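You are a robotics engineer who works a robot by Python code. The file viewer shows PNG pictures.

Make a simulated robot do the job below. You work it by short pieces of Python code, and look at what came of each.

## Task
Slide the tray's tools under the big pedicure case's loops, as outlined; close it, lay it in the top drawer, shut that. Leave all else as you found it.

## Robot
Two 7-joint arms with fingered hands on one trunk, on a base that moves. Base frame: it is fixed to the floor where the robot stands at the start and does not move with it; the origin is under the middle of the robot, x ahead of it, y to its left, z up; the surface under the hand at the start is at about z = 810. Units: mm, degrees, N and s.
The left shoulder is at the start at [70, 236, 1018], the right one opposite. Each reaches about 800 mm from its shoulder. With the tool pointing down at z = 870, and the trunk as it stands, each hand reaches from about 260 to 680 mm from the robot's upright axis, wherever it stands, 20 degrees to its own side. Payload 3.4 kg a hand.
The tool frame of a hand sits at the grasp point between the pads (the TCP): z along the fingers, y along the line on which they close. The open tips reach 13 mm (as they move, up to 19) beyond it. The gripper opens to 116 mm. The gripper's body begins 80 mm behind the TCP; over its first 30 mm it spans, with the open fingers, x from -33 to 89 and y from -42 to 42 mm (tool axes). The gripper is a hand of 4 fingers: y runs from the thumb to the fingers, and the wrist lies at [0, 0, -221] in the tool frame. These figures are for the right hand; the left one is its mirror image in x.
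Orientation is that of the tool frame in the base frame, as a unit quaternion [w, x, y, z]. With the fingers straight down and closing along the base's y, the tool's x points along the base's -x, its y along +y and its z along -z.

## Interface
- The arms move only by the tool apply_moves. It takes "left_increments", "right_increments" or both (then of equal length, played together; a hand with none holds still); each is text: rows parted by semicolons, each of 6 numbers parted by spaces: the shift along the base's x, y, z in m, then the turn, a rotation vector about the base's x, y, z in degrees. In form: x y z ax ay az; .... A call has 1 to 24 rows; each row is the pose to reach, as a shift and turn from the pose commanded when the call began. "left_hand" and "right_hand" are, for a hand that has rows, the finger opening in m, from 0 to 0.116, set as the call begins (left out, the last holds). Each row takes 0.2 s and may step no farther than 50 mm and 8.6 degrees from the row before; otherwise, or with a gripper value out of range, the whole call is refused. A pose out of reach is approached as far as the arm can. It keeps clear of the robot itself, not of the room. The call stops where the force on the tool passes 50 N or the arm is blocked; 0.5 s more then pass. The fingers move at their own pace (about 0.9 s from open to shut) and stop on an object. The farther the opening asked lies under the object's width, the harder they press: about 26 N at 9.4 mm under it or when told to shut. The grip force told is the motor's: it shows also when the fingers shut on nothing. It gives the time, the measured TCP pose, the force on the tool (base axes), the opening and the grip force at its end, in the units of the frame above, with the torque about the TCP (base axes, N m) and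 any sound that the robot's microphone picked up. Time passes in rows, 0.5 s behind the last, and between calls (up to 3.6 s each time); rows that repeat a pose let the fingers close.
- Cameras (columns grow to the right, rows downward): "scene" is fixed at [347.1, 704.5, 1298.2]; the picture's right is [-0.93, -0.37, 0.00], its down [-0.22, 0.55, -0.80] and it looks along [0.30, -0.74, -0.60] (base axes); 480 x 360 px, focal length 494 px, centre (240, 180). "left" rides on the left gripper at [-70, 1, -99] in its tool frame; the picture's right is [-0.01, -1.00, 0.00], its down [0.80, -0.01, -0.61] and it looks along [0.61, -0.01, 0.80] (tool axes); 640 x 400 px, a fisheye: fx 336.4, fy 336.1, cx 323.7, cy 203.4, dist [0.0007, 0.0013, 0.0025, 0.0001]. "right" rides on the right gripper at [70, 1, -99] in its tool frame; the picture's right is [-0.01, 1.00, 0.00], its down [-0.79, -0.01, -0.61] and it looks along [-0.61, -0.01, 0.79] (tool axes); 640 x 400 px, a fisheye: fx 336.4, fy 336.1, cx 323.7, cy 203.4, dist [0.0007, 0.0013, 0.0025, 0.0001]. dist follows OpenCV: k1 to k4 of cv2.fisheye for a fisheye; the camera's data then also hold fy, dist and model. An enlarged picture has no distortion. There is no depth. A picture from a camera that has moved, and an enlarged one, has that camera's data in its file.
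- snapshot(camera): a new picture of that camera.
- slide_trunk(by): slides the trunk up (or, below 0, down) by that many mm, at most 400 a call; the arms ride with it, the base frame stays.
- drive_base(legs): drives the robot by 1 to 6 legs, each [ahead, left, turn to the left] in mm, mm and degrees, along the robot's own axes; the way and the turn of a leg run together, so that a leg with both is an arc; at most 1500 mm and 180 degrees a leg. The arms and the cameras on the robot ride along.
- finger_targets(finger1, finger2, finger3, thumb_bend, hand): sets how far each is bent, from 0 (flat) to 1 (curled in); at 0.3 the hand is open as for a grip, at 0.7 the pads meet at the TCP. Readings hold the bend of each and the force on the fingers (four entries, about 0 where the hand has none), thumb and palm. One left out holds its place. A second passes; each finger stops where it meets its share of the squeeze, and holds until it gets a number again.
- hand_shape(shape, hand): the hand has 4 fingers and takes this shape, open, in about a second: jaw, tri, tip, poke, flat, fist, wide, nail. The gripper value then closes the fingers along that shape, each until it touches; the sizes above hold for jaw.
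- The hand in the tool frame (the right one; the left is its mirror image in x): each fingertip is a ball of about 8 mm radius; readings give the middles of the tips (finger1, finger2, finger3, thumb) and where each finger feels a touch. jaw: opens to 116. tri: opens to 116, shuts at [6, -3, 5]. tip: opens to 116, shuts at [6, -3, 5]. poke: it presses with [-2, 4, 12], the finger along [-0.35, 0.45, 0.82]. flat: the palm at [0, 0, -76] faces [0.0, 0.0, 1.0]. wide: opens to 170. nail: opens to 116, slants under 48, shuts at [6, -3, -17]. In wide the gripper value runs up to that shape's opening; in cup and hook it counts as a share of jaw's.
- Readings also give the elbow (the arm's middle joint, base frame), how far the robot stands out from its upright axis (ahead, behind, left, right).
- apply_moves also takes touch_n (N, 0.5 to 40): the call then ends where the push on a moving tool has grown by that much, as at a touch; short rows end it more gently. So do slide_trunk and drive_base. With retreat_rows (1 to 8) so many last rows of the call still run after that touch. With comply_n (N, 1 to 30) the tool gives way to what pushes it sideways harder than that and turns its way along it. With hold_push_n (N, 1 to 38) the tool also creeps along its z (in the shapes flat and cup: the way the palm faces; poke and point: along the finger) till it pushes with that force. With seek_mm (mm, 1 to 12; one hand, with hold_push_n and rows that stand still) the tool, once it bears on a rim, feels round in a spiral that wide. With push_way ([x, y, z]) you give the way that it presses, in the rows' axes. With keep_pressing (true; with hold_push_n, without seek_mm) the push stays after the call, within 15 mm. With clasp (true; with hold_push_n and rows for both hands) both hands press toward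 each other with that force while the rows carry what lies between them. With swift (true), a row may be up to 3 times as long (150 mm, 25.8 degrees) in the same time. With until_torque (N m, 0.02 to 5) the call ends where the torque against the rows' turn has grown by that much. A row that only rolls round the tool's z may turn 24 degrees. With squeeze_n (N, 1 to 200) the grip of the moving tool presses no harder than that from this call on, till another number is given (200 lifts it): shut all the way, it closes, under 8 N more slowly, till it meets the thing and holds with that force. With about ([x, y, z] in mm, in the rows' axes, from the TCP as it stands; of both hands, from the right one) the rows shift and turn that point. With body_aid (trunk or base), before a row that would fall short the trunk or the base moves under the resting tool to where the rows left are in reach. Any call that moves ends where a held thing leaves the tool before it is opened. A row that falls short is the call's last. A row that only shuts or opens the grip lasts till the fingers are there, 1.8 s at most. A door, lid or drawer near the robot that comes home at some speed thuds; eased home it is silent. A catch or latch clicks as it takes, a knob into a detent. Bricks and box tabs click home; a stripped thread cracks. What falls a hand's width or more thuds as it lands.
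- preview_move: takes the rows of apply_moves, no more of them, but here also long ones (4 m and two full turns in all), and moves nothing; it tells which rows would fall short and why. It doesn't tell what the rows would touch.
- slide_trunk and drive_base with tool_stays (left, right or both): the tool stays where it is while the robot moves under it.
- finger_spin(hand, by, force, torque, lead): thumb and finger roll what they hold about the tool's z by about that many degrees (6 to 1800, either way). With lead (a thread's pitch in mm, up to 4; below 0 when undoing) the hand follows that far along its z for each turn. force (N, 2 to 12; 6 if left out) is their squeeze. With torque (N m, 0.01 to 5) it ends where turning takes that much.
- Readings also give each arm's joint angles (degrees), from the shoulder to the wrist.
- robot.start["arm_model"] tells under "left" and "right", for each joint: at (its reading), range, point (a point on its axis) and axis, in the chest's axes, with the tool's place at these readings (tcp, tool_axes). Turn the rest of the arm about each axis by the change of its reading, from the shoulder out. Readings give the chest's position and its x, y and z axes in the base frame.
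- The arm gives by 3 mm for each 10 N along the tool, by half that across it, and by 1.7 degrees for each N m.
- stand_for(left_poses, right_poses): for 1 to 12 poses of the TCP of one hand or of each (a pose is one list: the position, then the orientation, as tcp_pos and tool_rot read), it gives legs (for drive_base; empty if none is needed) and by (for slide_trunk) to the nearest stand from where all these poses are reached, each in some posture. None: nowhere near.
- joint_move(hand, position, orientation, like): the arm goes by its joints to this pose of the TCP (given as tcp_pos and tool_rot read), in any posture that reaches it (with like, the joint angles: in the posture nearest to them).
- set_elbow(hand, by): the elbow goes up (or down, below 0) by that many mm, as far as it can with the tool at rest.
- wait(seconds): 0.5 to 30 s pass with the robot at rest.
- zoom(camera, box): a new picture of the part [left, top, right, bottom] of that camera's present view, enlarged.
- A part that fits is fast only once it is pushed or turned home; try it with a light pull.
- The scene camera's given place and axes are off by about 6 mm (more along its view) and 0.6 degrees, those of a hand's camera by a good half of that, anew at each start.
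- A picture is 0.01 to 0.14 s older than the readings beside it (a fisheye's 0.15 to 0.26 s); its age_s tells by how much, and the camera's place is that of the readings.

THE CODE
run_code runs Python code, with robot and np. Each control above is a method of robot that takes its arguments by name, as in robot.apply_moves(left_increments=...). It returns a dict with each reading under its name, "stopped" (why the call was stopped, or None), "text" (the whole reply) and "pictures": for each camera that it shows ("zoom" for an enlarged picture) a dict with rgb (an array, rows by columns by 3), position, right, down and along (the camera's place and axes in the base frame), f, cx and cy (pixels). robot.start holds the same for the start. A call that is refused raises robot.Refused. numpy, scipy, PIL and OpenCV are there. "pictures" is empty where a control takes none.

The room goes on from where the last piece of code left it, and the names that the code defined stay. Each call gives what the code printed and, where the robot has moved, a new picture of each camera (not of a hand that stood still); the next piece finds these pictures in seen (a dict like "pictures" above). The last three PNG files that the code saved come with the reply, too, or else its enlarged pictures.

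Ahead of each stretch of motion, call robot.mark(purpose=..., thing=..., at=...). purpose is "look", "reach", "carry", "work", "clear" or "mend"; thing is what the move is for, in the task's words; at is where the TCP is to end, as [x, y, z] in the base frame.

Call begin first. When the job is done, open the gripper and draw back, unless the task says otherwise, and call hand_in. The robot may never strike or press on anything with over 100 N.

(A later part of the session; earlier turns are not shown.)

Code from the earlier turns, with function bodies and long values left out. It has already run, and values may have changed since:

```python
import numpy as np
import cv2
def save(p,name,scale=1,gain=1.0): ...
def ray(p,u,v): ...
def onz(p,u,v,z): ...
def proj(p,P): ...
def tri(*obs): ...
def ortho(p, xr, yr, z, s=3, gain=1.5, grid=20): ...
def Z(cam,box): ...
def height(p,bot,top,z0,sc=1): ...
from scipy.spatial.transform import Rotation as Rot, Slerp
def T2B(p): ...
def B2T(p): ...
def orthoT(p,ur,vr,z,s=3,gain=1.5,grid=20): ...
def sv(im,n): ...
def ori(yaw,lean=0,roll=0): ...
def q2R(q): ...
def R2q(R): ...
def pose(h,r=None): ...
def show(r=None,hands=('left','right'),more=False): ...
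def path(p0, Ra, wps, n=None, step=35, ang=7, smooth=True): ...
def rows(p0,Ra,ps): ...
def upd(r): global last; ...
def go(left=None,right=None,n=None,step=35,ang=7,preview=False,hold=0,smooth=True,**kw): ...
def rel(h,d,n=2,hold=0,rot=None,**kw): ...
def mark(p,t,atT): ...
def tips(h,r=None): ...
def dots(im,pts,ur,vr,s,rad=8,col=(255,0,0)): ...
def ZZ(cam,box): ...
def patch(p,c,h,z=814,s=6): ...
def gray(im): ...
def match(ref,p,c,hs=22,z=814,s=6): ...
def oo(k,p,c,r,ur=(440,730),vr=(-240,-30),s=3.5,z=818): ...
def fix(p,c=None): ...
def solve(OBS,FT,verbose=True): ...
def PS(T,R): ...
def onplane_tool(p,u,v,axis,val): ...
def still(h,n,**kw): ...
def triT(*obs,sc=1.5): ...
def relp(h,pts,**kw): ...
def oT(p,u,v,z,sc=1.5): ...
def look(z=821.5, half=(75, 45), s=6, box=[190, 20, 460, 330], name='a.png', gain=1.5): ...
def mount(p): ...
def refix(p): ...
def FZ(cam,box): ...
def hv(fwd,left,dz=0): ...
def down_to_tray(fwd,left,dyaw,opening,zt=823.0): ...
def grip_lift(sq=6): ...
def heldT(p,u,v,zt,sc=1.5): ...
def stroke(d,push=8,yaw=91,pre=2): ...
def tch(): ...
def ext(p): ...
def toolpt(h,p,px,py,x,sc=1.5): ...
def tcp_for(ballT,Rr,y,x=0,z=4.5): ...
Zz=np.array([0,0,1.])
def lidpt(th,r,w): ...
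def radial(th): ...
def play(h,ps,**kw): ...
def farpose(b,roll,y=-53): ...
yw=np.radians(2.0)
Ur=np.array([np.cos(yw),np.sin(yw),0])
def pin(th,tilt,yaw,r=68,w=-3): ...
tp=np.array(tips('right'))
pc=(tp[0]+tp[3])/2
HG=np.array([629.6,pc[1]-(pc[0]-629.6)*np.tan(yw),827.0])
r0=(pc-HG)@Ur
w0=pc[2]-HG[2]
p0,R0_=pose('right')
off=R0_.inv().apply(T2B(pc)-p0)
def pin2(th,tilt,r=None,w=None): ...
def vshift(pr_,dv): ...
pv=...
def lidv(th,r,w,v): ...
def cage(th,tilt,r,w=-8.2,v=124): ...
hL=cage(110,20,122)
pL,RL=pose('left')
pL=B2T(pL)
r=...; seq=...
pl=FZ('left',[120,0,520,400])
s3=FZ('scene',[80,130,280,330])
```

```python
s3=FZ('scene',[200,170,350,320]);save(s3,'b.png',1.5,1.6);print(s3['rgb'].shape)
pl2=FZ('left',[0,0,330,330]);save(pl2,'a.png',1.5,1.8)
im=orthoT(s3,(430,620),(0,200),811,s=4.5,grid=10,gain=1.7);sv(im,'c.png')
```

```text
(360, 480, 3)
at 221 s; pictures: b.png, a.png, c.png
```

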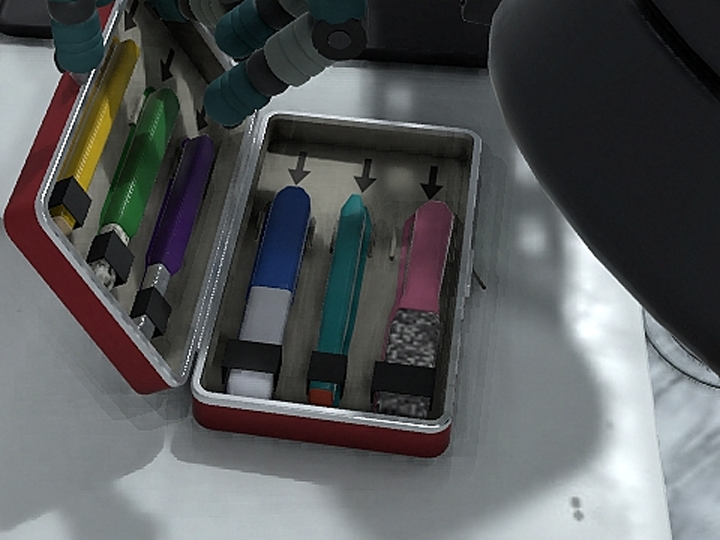

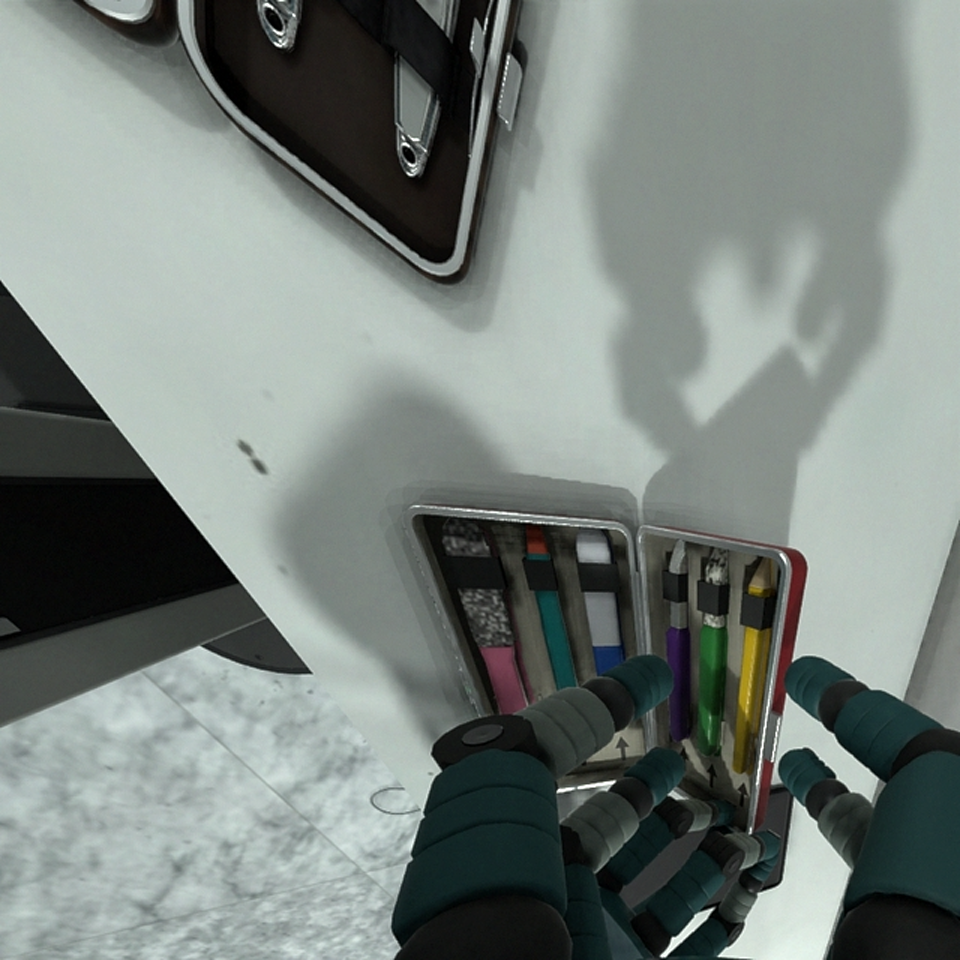

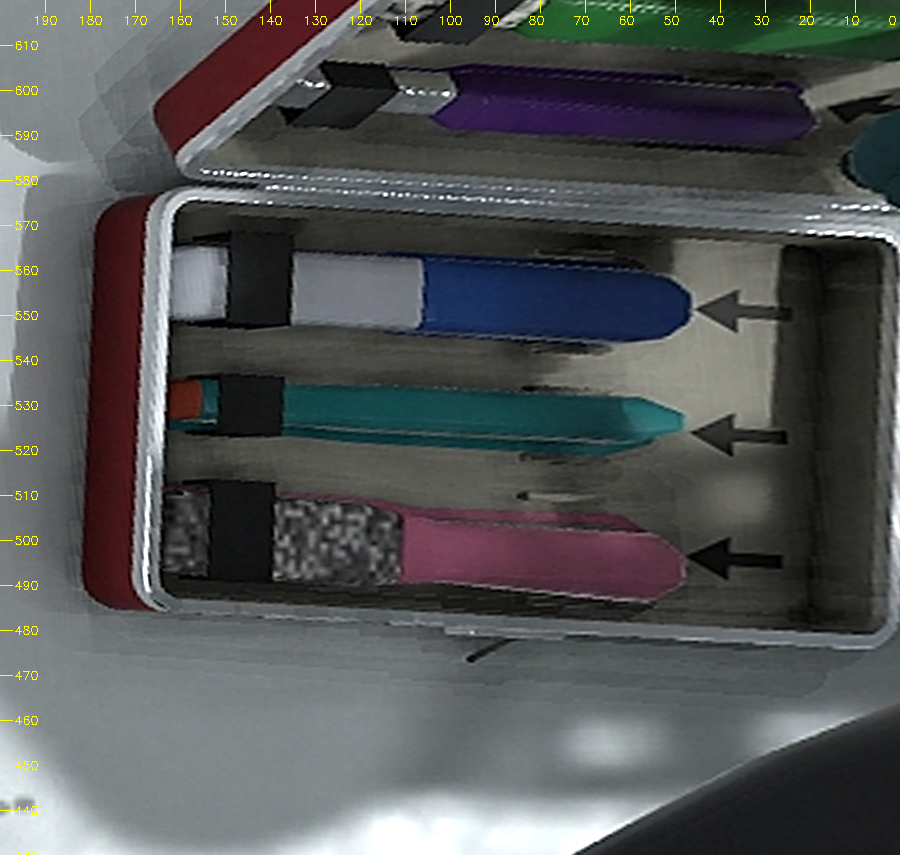

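```python
tp=np.array(tips('right'));pc=(tp[0]+tp[3])/2;print(pc)
pl=FZ('left',[120,0,520,400])
im=orthoT(pl,(460,660),(0,200),826.8,s=4.5,grid=10,gain=1.6);sv(im,'a.png')
s4=FZ('scene',[160,150,320,310]);im=orthoT(s4,(460,660),(0,200),826.8,s=4.5,grid=10,gain=1.7);sv(im,'b.png')
pr=FZ('right',[320,0,640,320]);save(pr,'c.png',1.5,1.5)
```

```text
[606.2   13.33 883.75]
at 221 s; pictures: a.png, b.png, c.png
```

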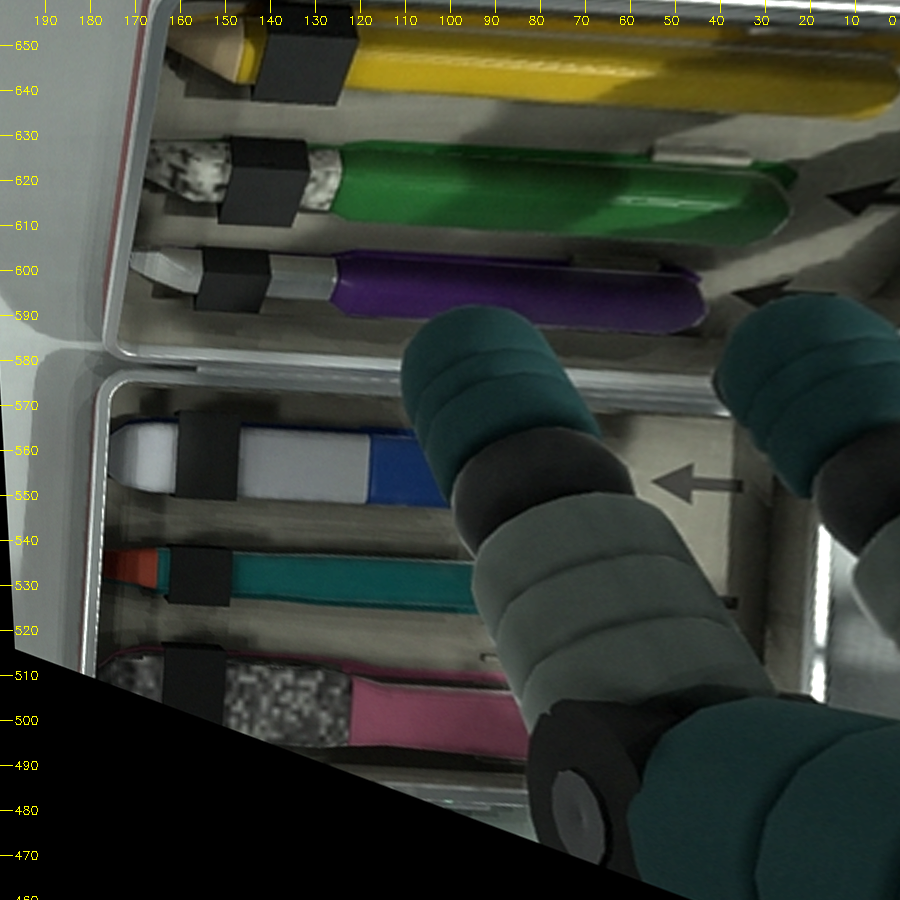

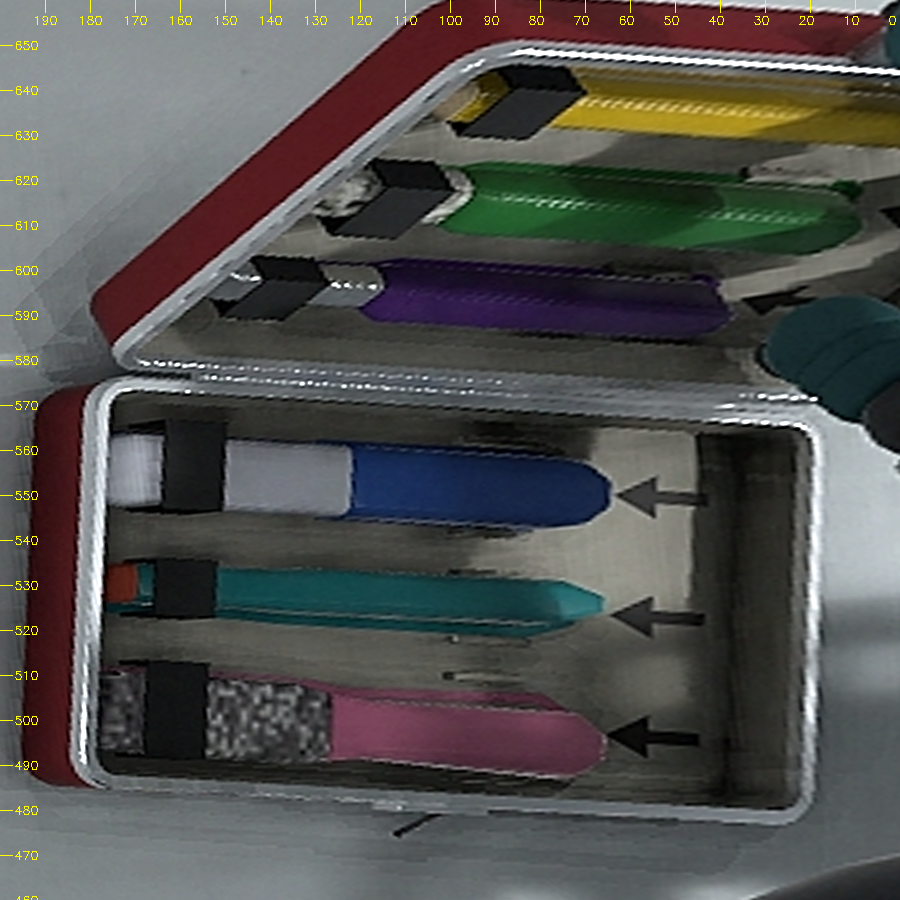

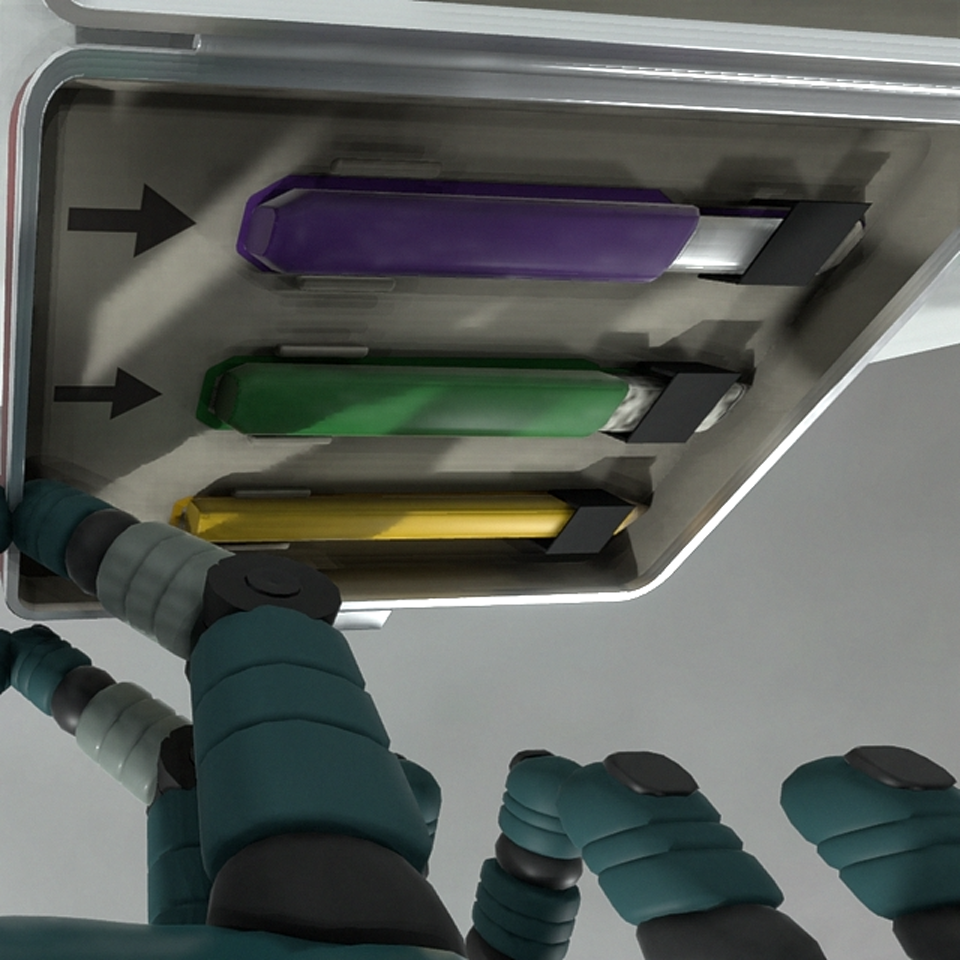

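```python
def setH(u,v,ywd,z=826.8):
    global HG,yw,Ur
    yw=np.radians(ywd);Ur=np.array([np.cos(yw),np.sin(yw),0]);HG=np.array([u,v,z])
def overlay(p,th,name,v0=-81.5,v1=81.5,sc=1.5,gain=1.5):
    im=cv2.resize(np.clip(p['rgb']*gain,0,255).astype(np.uint8),None,fx=sc,fy=sc,interpolation=cv2.INTER_CUBIC)
    for t,ws,col in ((th,(0,-16.6),(255,255,0)),(180,(0,),(0,255,255))):
        for w in ws:
            c=[(0,v0),(92.5,v0),(92.5,v1),(0,v1),(0,v0)];P=[]
            for a,b in zip(c[:-1],c[1:]):
                for s in np.linspace(0,1,30): P.append(lidv(t,a[0]+(b[0]-a[0])*s,w,HG[1]+a[1]+(b[1]-a[1])*s))
            uv=proj(p,T2B(np.array(P)))*sc
            for q in uv:
                if np.all(np.abs(q)<5000): cv2.circle(im,(int(q[0]),int(q[1])),1,col,-1)
    sv(im,name)
setH(574.7,96.5,-2.6)
overlay(pl,60,'a.png');overlay(s4,60,'b.png');overlay(pr,60,'c.png')
```

```text
at 221 s; pictures: a.png, b.png, c.png
```

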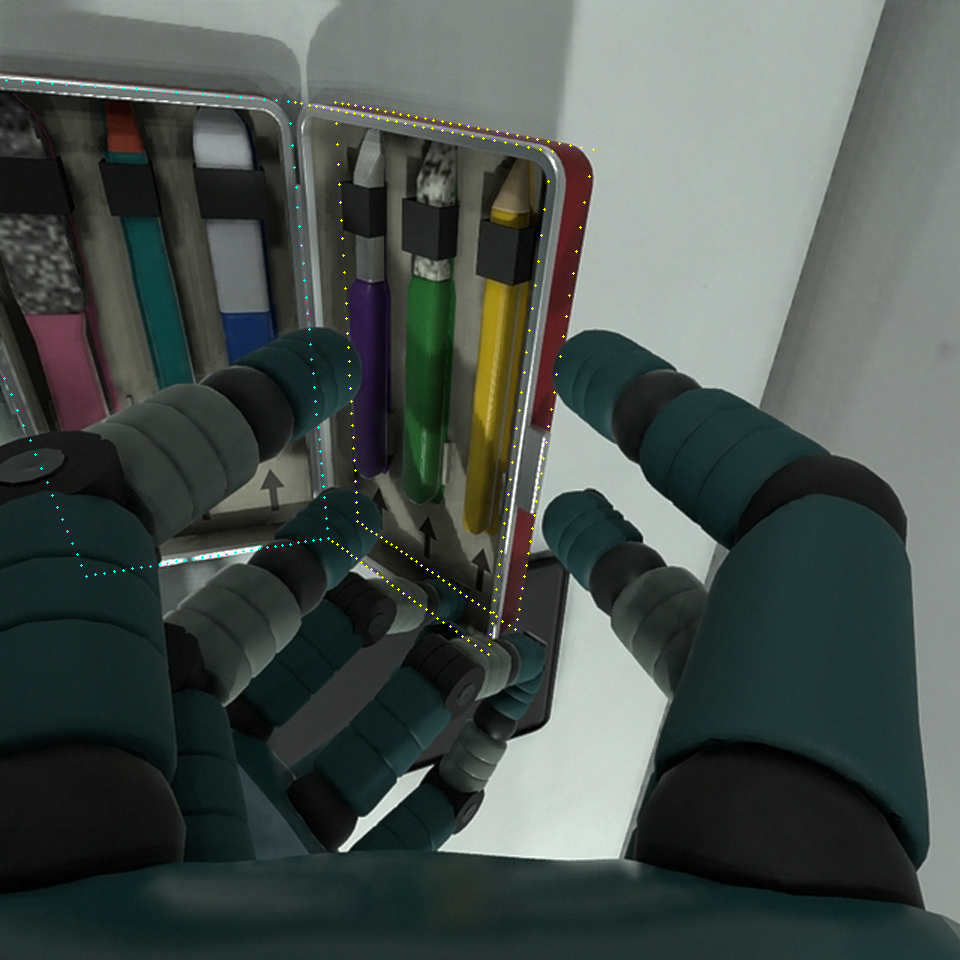

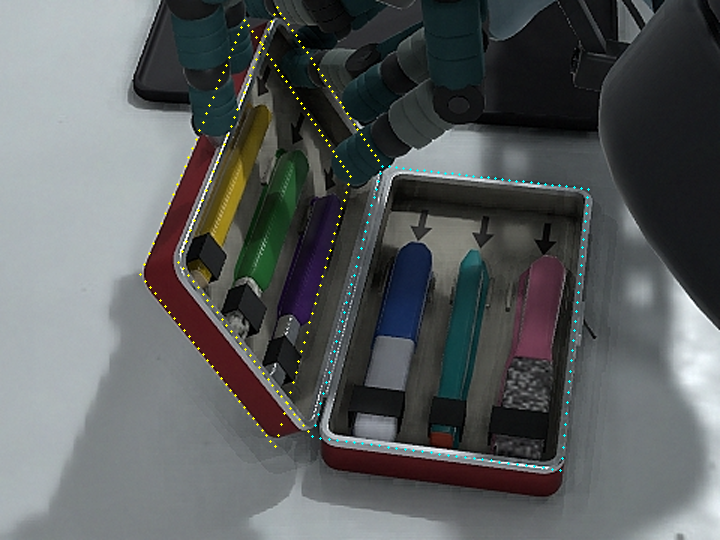

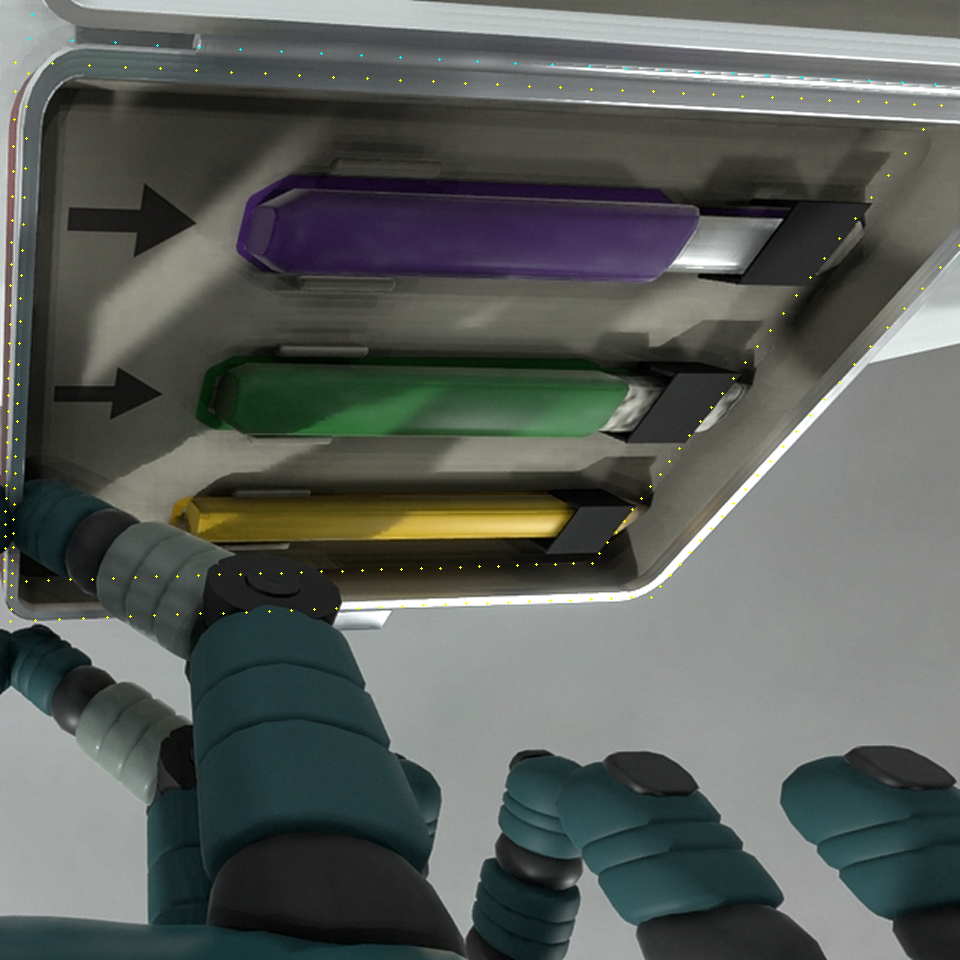

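```python
def cage(th,tilt,r,w=-8.2,v=115):
    Rr=ori(90+np.degrees(yw),0,tilt);return (tcp_for(lidv(th,r,w,v),Rr,0),Rr)
g0=cage(59,-12,118,w=-5);g1=cage(59,-22,102);g2=cage(59,-25,84.5)
print(g0[0],g1[0],g2[0])
pv=go(left=[g0,g1,g2],preview=True)
mark('mend','top edge of the lid of the big pedicure case',g2[0])
r=go(left=[g0,g1,g2],step=14,ang=6.5,touch_n=None) if False else go(left=[g0,g1,g2],step=14,ang=6.5)
show(more=True);print(np.round(tips('left'),1))
pl=FZ('left',[170,30,470,330]);overlay(pl,59,'a.png')
s4=FZ('scene',[140,130,300,290]);save(s4,'b.png',1.5,1.6)
```

```text
[641.47 111.99 929.77] [636.72 112.2  914.18] [627.94 112.6  899.09]
9 every row is in reach
left fingertips at the last pose, as now bent (base frame): [[550.0, 279.0, 905.0], [557.0, 241.0, 905.0], [604.0, 251.0, 883.0], [596.0, 288.0, 883.0]]
t 223.7 stopped None
left T [627.5 111.3 898.4] ypr [87.3 -0.2 25. ] F_T [ 0.6 -0.5  1.4] gap 35.2 grip 0.0 ff [0.0, 0.0, 0.0, 0.1, 0.0, 0.0]
   tips [[-19.5, 26.0, 5.1], [19.3, 25.5, 5.2], [18.6, -26.2, 5.2], [-19.6, -25.7, 5.0]] j [102.4, -6.7, -100.1, 37.8, -56.3, 111.3, 44.7] elbow [ 479.  295. 1076.] tq [0.01, 0.05, 0.03]
right T [614.1  12.1 900.4] ypr [  0.8 -60.9   1.4] F_T [0.1 1.  1.3] gap 0.0 grip 21.8 ff [22.0, 0.0, 0.0, 0.0, 21.6, 0.0]
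   tips [[18.9, 7.1, 3.9], [-18.9, 5.0, 4.2], [-18.7, -4.4, 4.2], [18.7, -5.4, 4.4]] j [69.4, 46.7, -75.9, 144.2, -161.1, 97.1, 172.6] elbow [ 412. -297.  959.] tq [0.0, 0.08, -0.07]
  | left joints allow a turn about the tool's z of: [210.0, -130.0]
[[602.7 132.  904.9]
 [601.3  93.2 904.4]
 [648.1  91.8 882.5]
 [649.5 130.  883.1]]
at 224 s; pictures: scene, left, a.png, b.png
```

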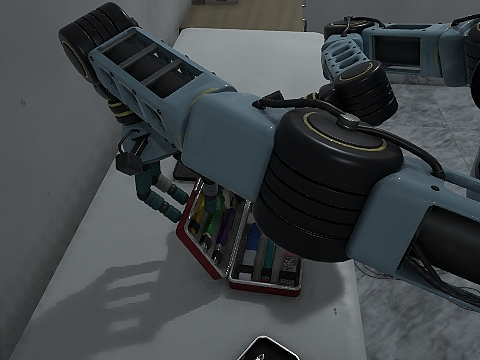

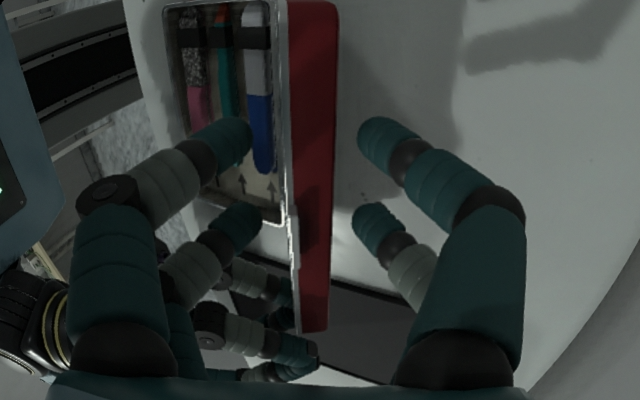

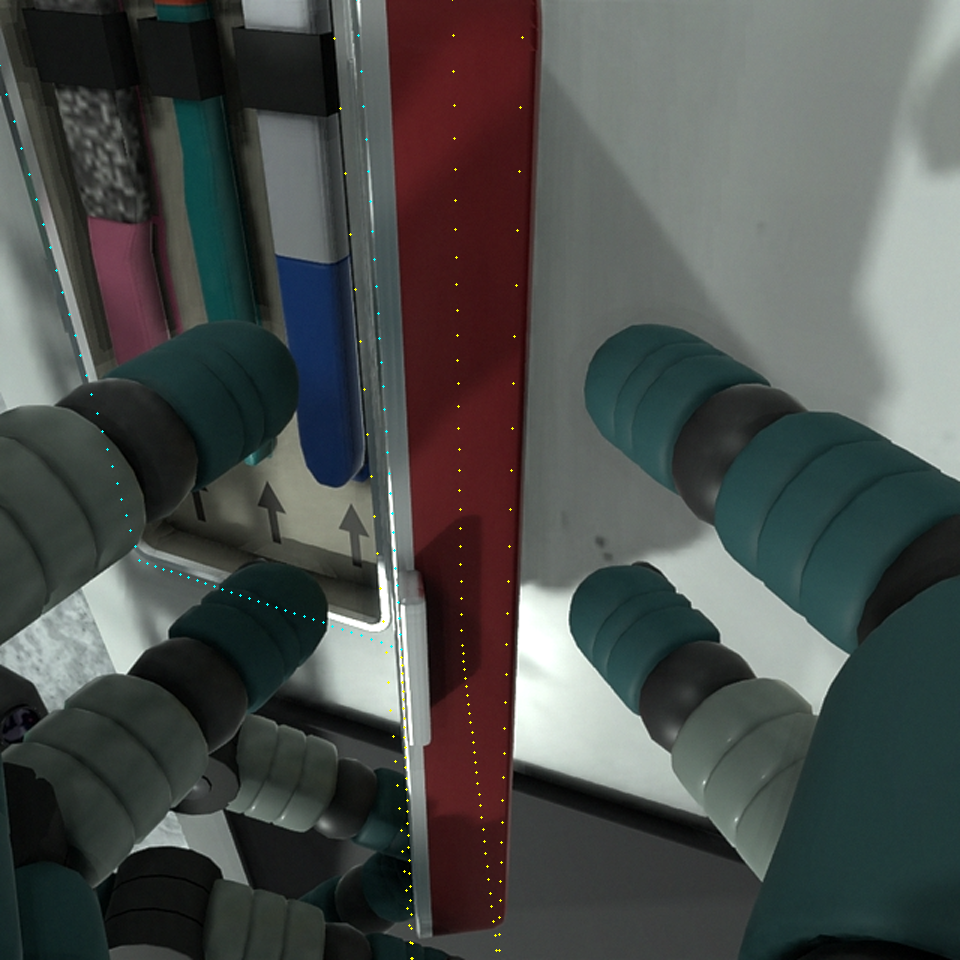

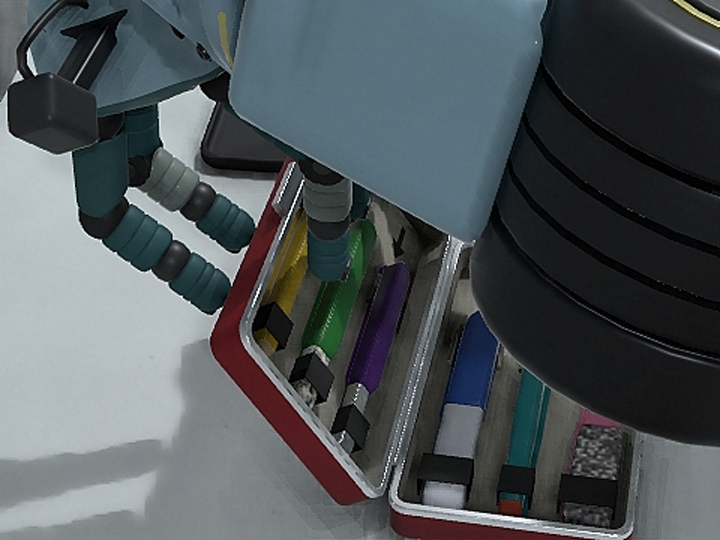

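```python
r=relp('left',[(1.3,0,-0.9),(2.3,-0.1,-1.5),(2.3,-0.1,-1.5),(2.3,-0.1,-1.5)],left_hand=0.0,squeeze_n=14);show(more=True)
print([l for l in r['text'].split('\n') if 'touch' in l]);print(np.round(tips('left'),1))
pl=FZ('left',[170,30,470,330]);save(pl,'a.png',1.5,1.5)
pR,RR_=pose('right');pR=B2T(pR)
wp=[(pR+[-12,-1,10],ori(1,55)),(pR+[-20,-14,28],ori(2,46)),(np.array([570,-90,960.]),ori(10,30))]
go(right=wp,preview=True)
```

```text
t 225.1 stopped None
left T [629.7 110.8 897.4] ypr [87.3 -0.4 24.9] F_T [ 0.6  0.3 -0.2] gap 9.1 grip 12.9 ff [1.3, 1.1, 1.1, 0.0, 1.7, 0.1]
   tips [[-19.4, 14.5, 6.0], [19.0, 13.6, 4.9], [18.8, -14.5, 5.3], [-18.9, -14.1, 4.5]] j [102.2, -7.4, -100.3, 36.2, -56.6, 111.5, 43.9] elbow [ 478.  292. 1076.] tq [0.01, 0.0, 0.01]
right T [614.1  12.1 900.3] ypr [  0.8 -60.9   1.4] F_T [0.6 1.1 1.4] gap 0.0 grip 21.6 ff [21.9, 0.0, 0.1, 0.0, 21.6, 0.1]
   tips [[18.9, 7.1, 3.9], [-18.9, 5.0, 4.2], [-18.7, -4.4, 4.2], [18.7, -5.4, 4.4]] j [69.4, 46.7, -75.9, 144.2, -161.1, 97.0, 172.6] elbow [ 412. -297.  959.] tq [-0.01, 0.03, -0.05]
  | left joints allow a turn about the tool's z of: [210.0, -130.0]
['left_touch: [[-19.0, 9.7, -2.4], [18.9, 10.5, -1.2], [18.9, -6.6, 4.4], [-18.4, -7.2, 3.5]]', 'right_touch: [[17.9, 1.9, 3.2], -, -, [17.3, -1.6, 3.5]]']
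[[614.9 130.9 898.2]
 [614.4  92.5 898.6]
 [639.7  91.5 886.4]
 [641.5 129.2 887.5]]
7 every row is in reach
right fingertips at the last pose, as now bent (base frame): [[557.0, 57.0, 948.0], [587.0, 69.0, 967.0], [591.0, 61.0, 967.0], [562.0, 46.0, 948.0]]
at 225 s; pictures: scene, left, a.png
```

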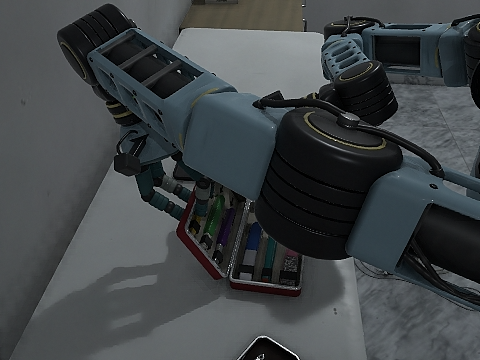

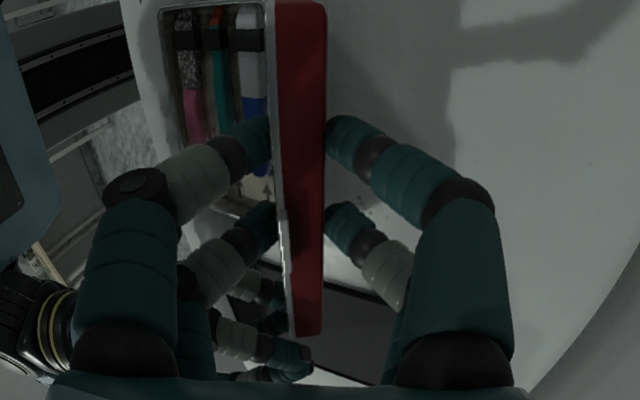

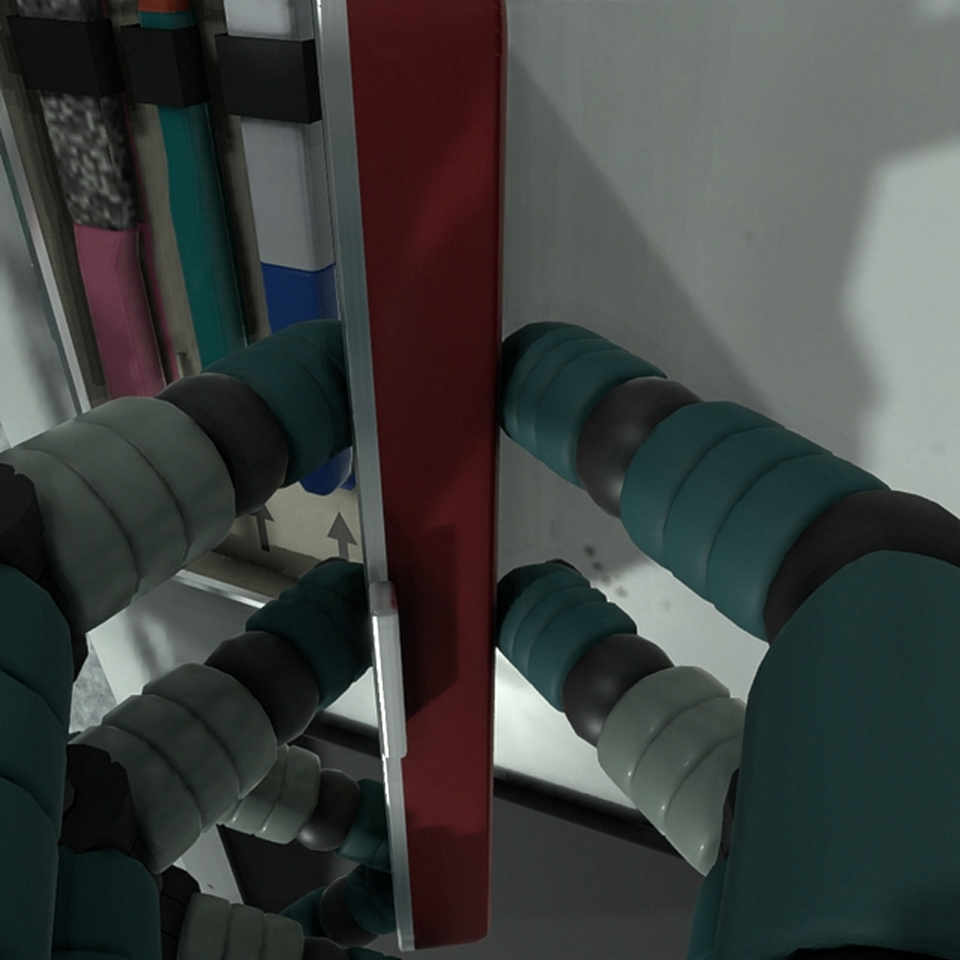

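```python
mark('clear','wall of the lid of the big pedicure case',wp[-1][0])
r=relp('right',[(0,0,0)]*2,right_hand=0.010);show();print([l for l in r['text'].split('\n') if 'touch' in l])
```

```text
t 227.1 stopped None
left T [629.  110.  896.1] ypr [87.2 -0.4 24.9] F_T [ 0.6  0.  -0.5] gap 10.3 grip 13.6 ff [13.3, 11.1, 11.8, 0.0, 13.8, 0.0]
right T [611.8  13.3 901.9] ypr [  1.1 -60.8   1.4] F_T [-0.   0.2 -0.4] gap 8.7 grip 0.2 ff [0.0, 0.0, 0.1, 0.0, 0.0, 0.1]
  | right joints allow a turn about the tool's z of: [0.0, -360.0]
['left_touch: [[-19.1, 10.6, 0.1], [18.2, 10.5, -3.1], [19.8, -5.8, 2.1], [-19.1, -6.3, 3.5]]']
at 227 s; pictures: scene, right
```

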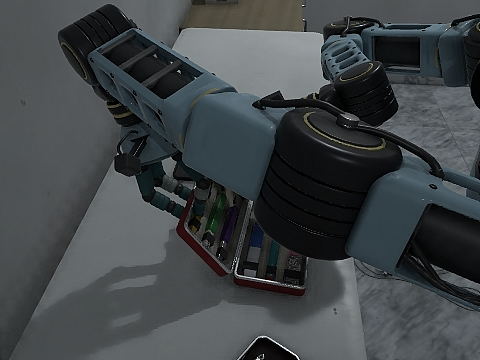

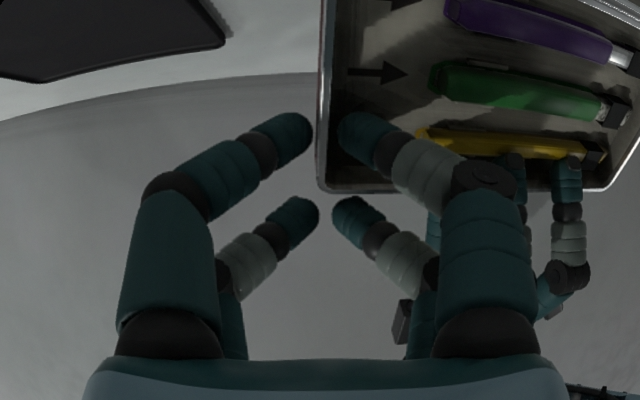

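```python
pR,RR_=pose('right');pR=B2T(pR)
wp=[(pR+[-12,-1,11],ori(1,55)),(pR+[-20,-14,30],ori(2,46)),(np.array([570,-90,960.]),ori(10,30))]
r=go(right=wp,n=8);show(more=True)
s4=FZ('scene',[160,150,320,310]);im=orthoT(s4,(450,650),(0,200),826.8,s=4.5,grid=10,gain=1.7);sv(im,'b.png')
pl=FZ('left',[120,0,520,400]);im=orthoT(pl,(450,650),(0,200),826.8,s=4.5,grid=10,gain=1.6);sv(im,'a.png')
pr=FZ('right',[320,0,640,320]);save(pr,'c.png',1.5,1.5)
```

```text
t 229.3 stopped None
left T [629. 110. 896.] ypr [87.2 -0.4 24.9] F_T [-0.  -0.5 -1.4] gap 10.3 grip 14.4 ff [13.4, 11.1, 11.8, 0.0, 13.7, 0.1]
   tips [[-19.2, 11.2, 3.5], [18.7, 11.2, 3.4], [19.5, -11.2, 3.6], [-19.2, -10.4, 4.4]] j [102.2, -7.3, -100.3, 36.6, -56.7, 111.3, 44.0] elbow [ 478.  292. 1076.] tq [0.01, -0.06, 0.02]
right T [571.1 -89.7 958.4] ypr [ 10.3 -30.1  -0.1] F_T [ 0.4 -0.   0.3] gap 10.3 grip 0.1 ff [0.1, 0.0, 0.0, 0.1, 0.0, 0.0]
   tips [[19.2, 13.6, 4.1], [-19.1, 12.7, 4.4], [-19.3, -13.2, 3.5], [18.8, -13.5, 4.5]] j [72.9, 64.0, -42.8, 135.5, -98.7, 101.1, 143.6] elbow [ 356. -355. 1004.] tq [0.03, -0.03, -0.01]
  | right joints allow a turn about the tool's z of: [30.0, -310.0]
at 229 s; pictures: scene, right, b.png, a.png, c.png
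```

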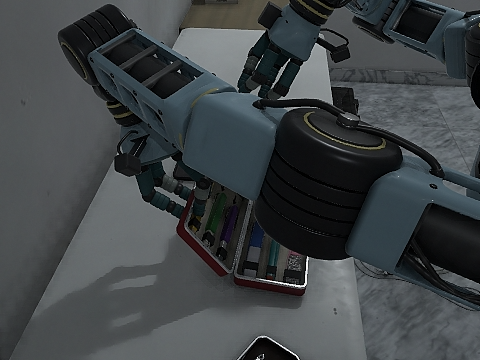

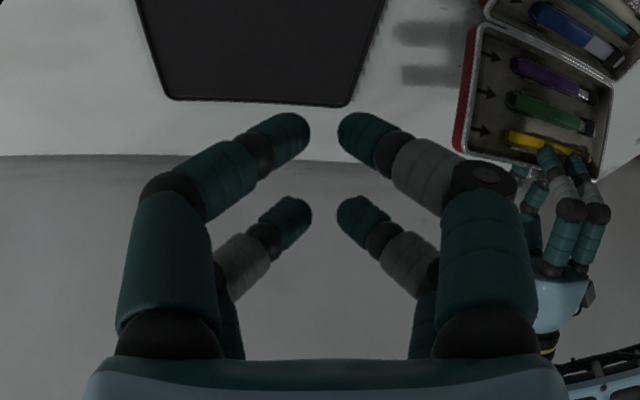

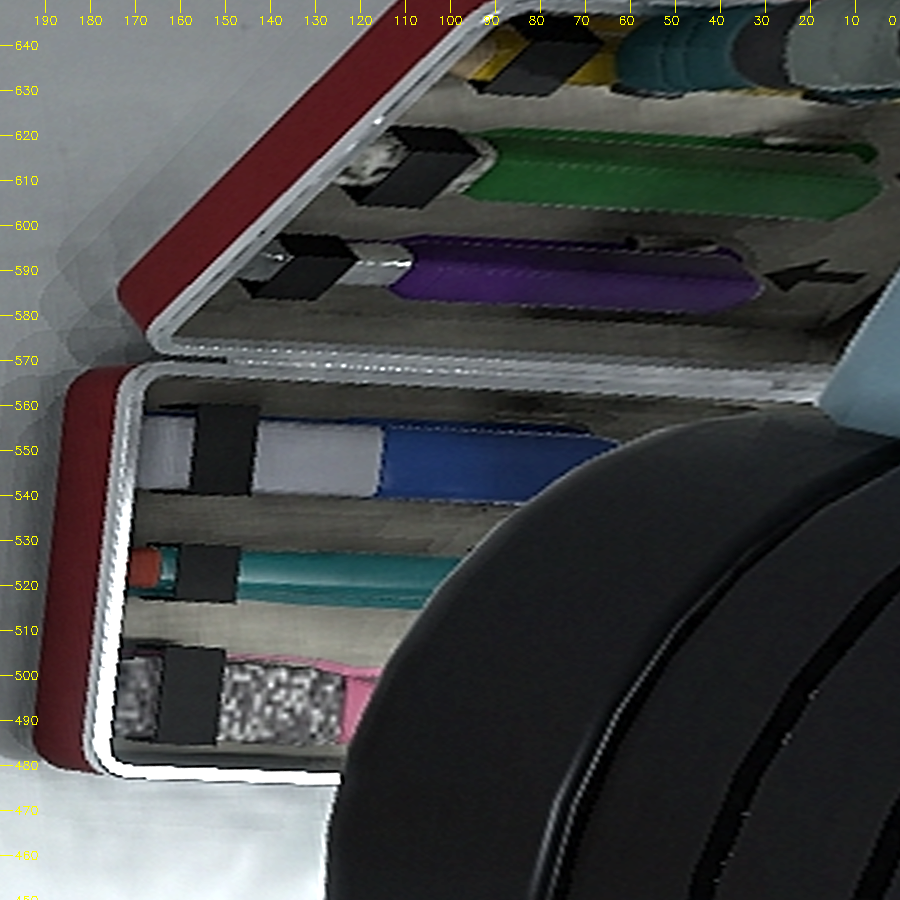

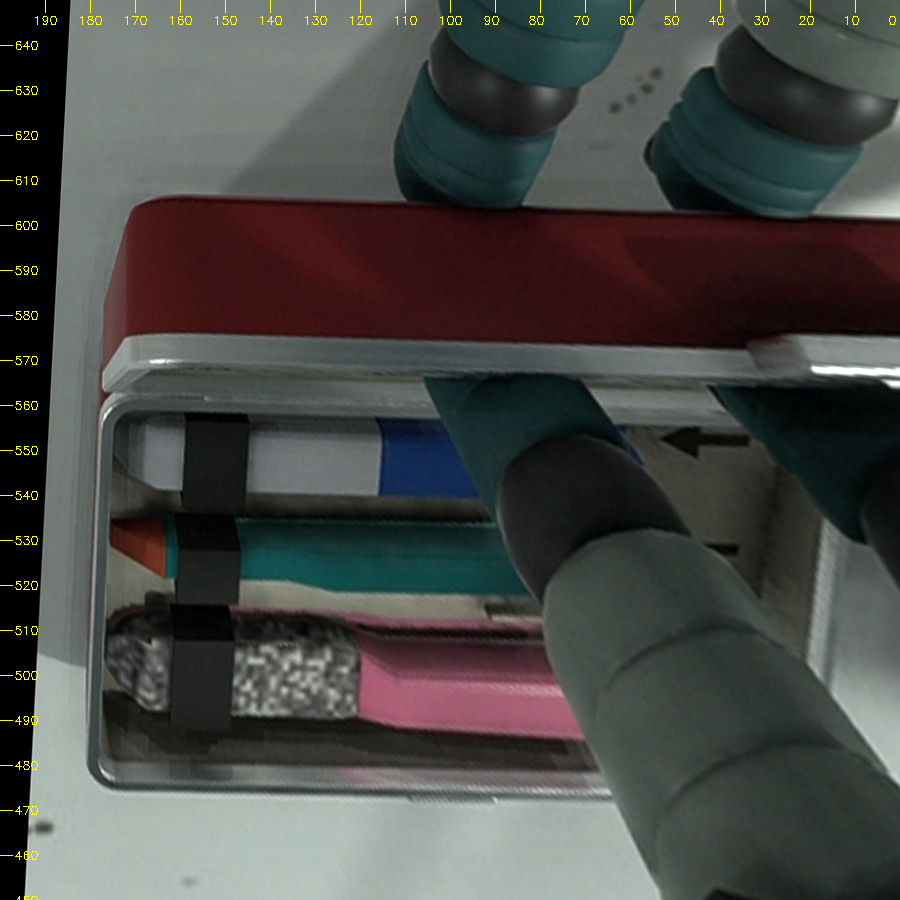

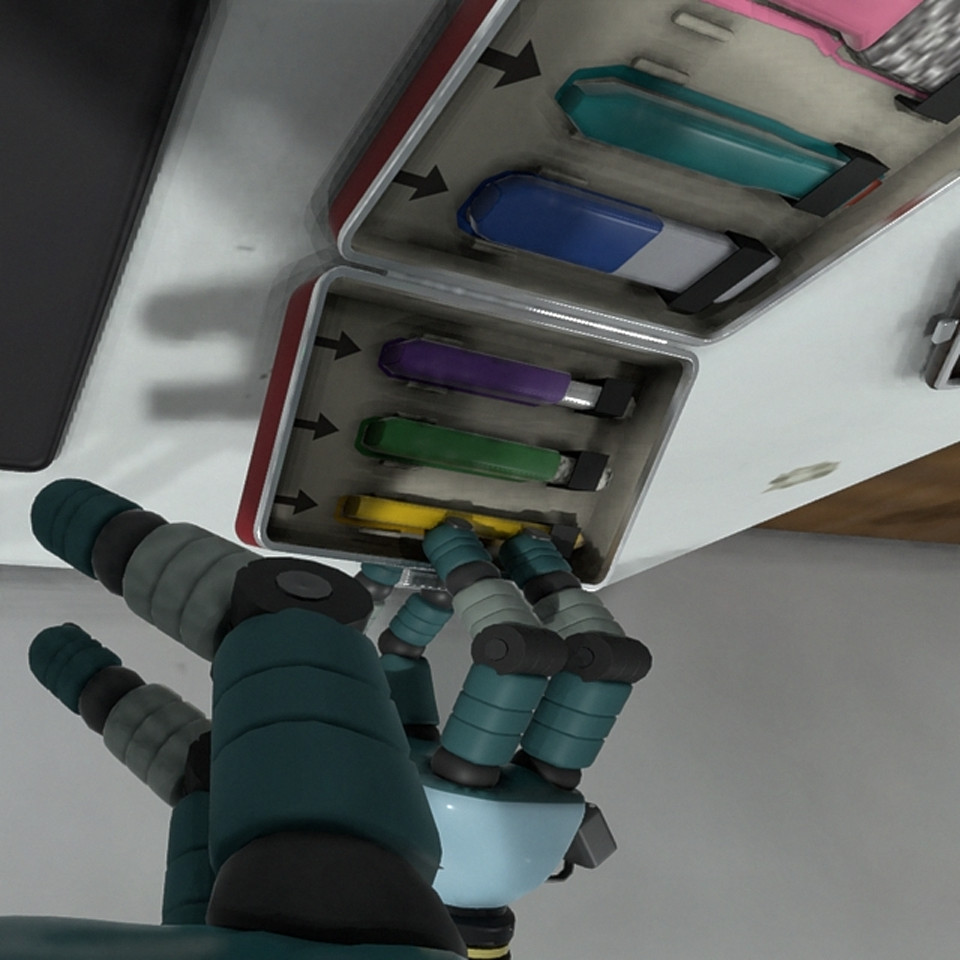

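```python
pL0,RL0=pose('left');H0=np.array([567.0,110,829.5]);offH=RL0.inv().apply(T2B(H0)-pL0);TH0=53.5
def swing(th,Hu,Hz=827.2,dyaw=0):
    ax=T2B(np.cross(Ur,Zz));Rr=Rot.from_euler('z',dyaw,degrees=True)*Rot.from_rotvec(ax*np.radians(th-TH0))*RL0
    return (np.array([Hu,110,Hz])-B2T(Rr.apply(offH)),Rr)
def Hu(th): return np.interp(th,[53.5,60,110,150],[567,569,612,628])
def dy(th): return np.interp(th,[53.5,110],[0,3])
seq=[swing(th,Hu(th),np.interp(th,[53.5,70],[829.5,827.4]),dy(th)) for th in (56,61,68,76,84,92,99,105,109,110)]
seq2=[swing(th,Hu(th),827.4,3) for th in (117,125,133,141,148,152)]
print(seq[-1][0],seq2[-1][0])
pv=robot.preview_move(left_increments=rows(*pose('left'),[(T2B(p),R_) for p,R_ in seq+seq2]));print(pv['text'][:400])
mark('work','close the lid of the big pedicure case',seq2[-2][0])
r=play('left',seq);show(more=True);print([l for l in r['text'].split('\n') if 'touch' in l])
s4=FZ('scene',[120,140,320,340]);save(s4,'b.png',1.5,1.6)
pr=FZ('right',[380,0,640,260]);save(pr,'c.png',1.5,1.5)
```

```text
[590.7  112.68 915.74] [553.06 112.31 878.81]
every row is in reach
left fingertips at the last pose, as now bent (base frame): [[503.0, 267.0, 868.0], [511.0, 231.0, 869.0], [518.0, 232.0, 889.0], [509.0, 269.0, 889.0]]
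t 231.9 stopped None
left T [590.4 113.7 916.9] ypr [ 90.3  -0.3 -31.3] F_T [-0.4 -0.4 -1.8] gap 10.6 grip 13.7 ff [16.4, 14.2, 11.8, 0.1, 13.3, 0.0]
   tips [[-19.2, 9.9, 2.7], [18.4, 9.7, 3.0], [19.5, -11.2, 3.6], [-19.2, -10.4, 4.4]] j [126.9, 16.4, -106.3, 114.3, -91.3, 74.6, 97.5] elbow [ 436.  409. 1182.] tq [-0.02, 0.04, -0.02]
right T [571.  -89.3 958.4] ypr [ 10. -30.   0.] F_T [-1.2  0.4  0.1] gap 10.3 grip 0.1 ff [0.0, 0.0, 0.0, 0.1, 0.1, 0.0]
   tips [[19.2, 13.6, 4.1], [-19.1, 12.7, 4.4], [-19.3, -13.2, 3.5], [18.8, -13.5, 4.5]] j [72.8, 64.0, -42.9, 135.4, -98.8, 101.0, 143.6] elbow [ 357. -356. 1004.] tq [0.04, 0.0, -0.03]
  | left joints allow a turn about the tool's z of: [270.0, -70.0]
['left_touch: [[-18.1, 9.8, 2.5], [18.7, 9.1, 1.0], [19.2, -5.6, 2.3], [-19.4, -6.4, 2.4]]']
at 232 s; pictures: scene, left, b.png, c.png
```

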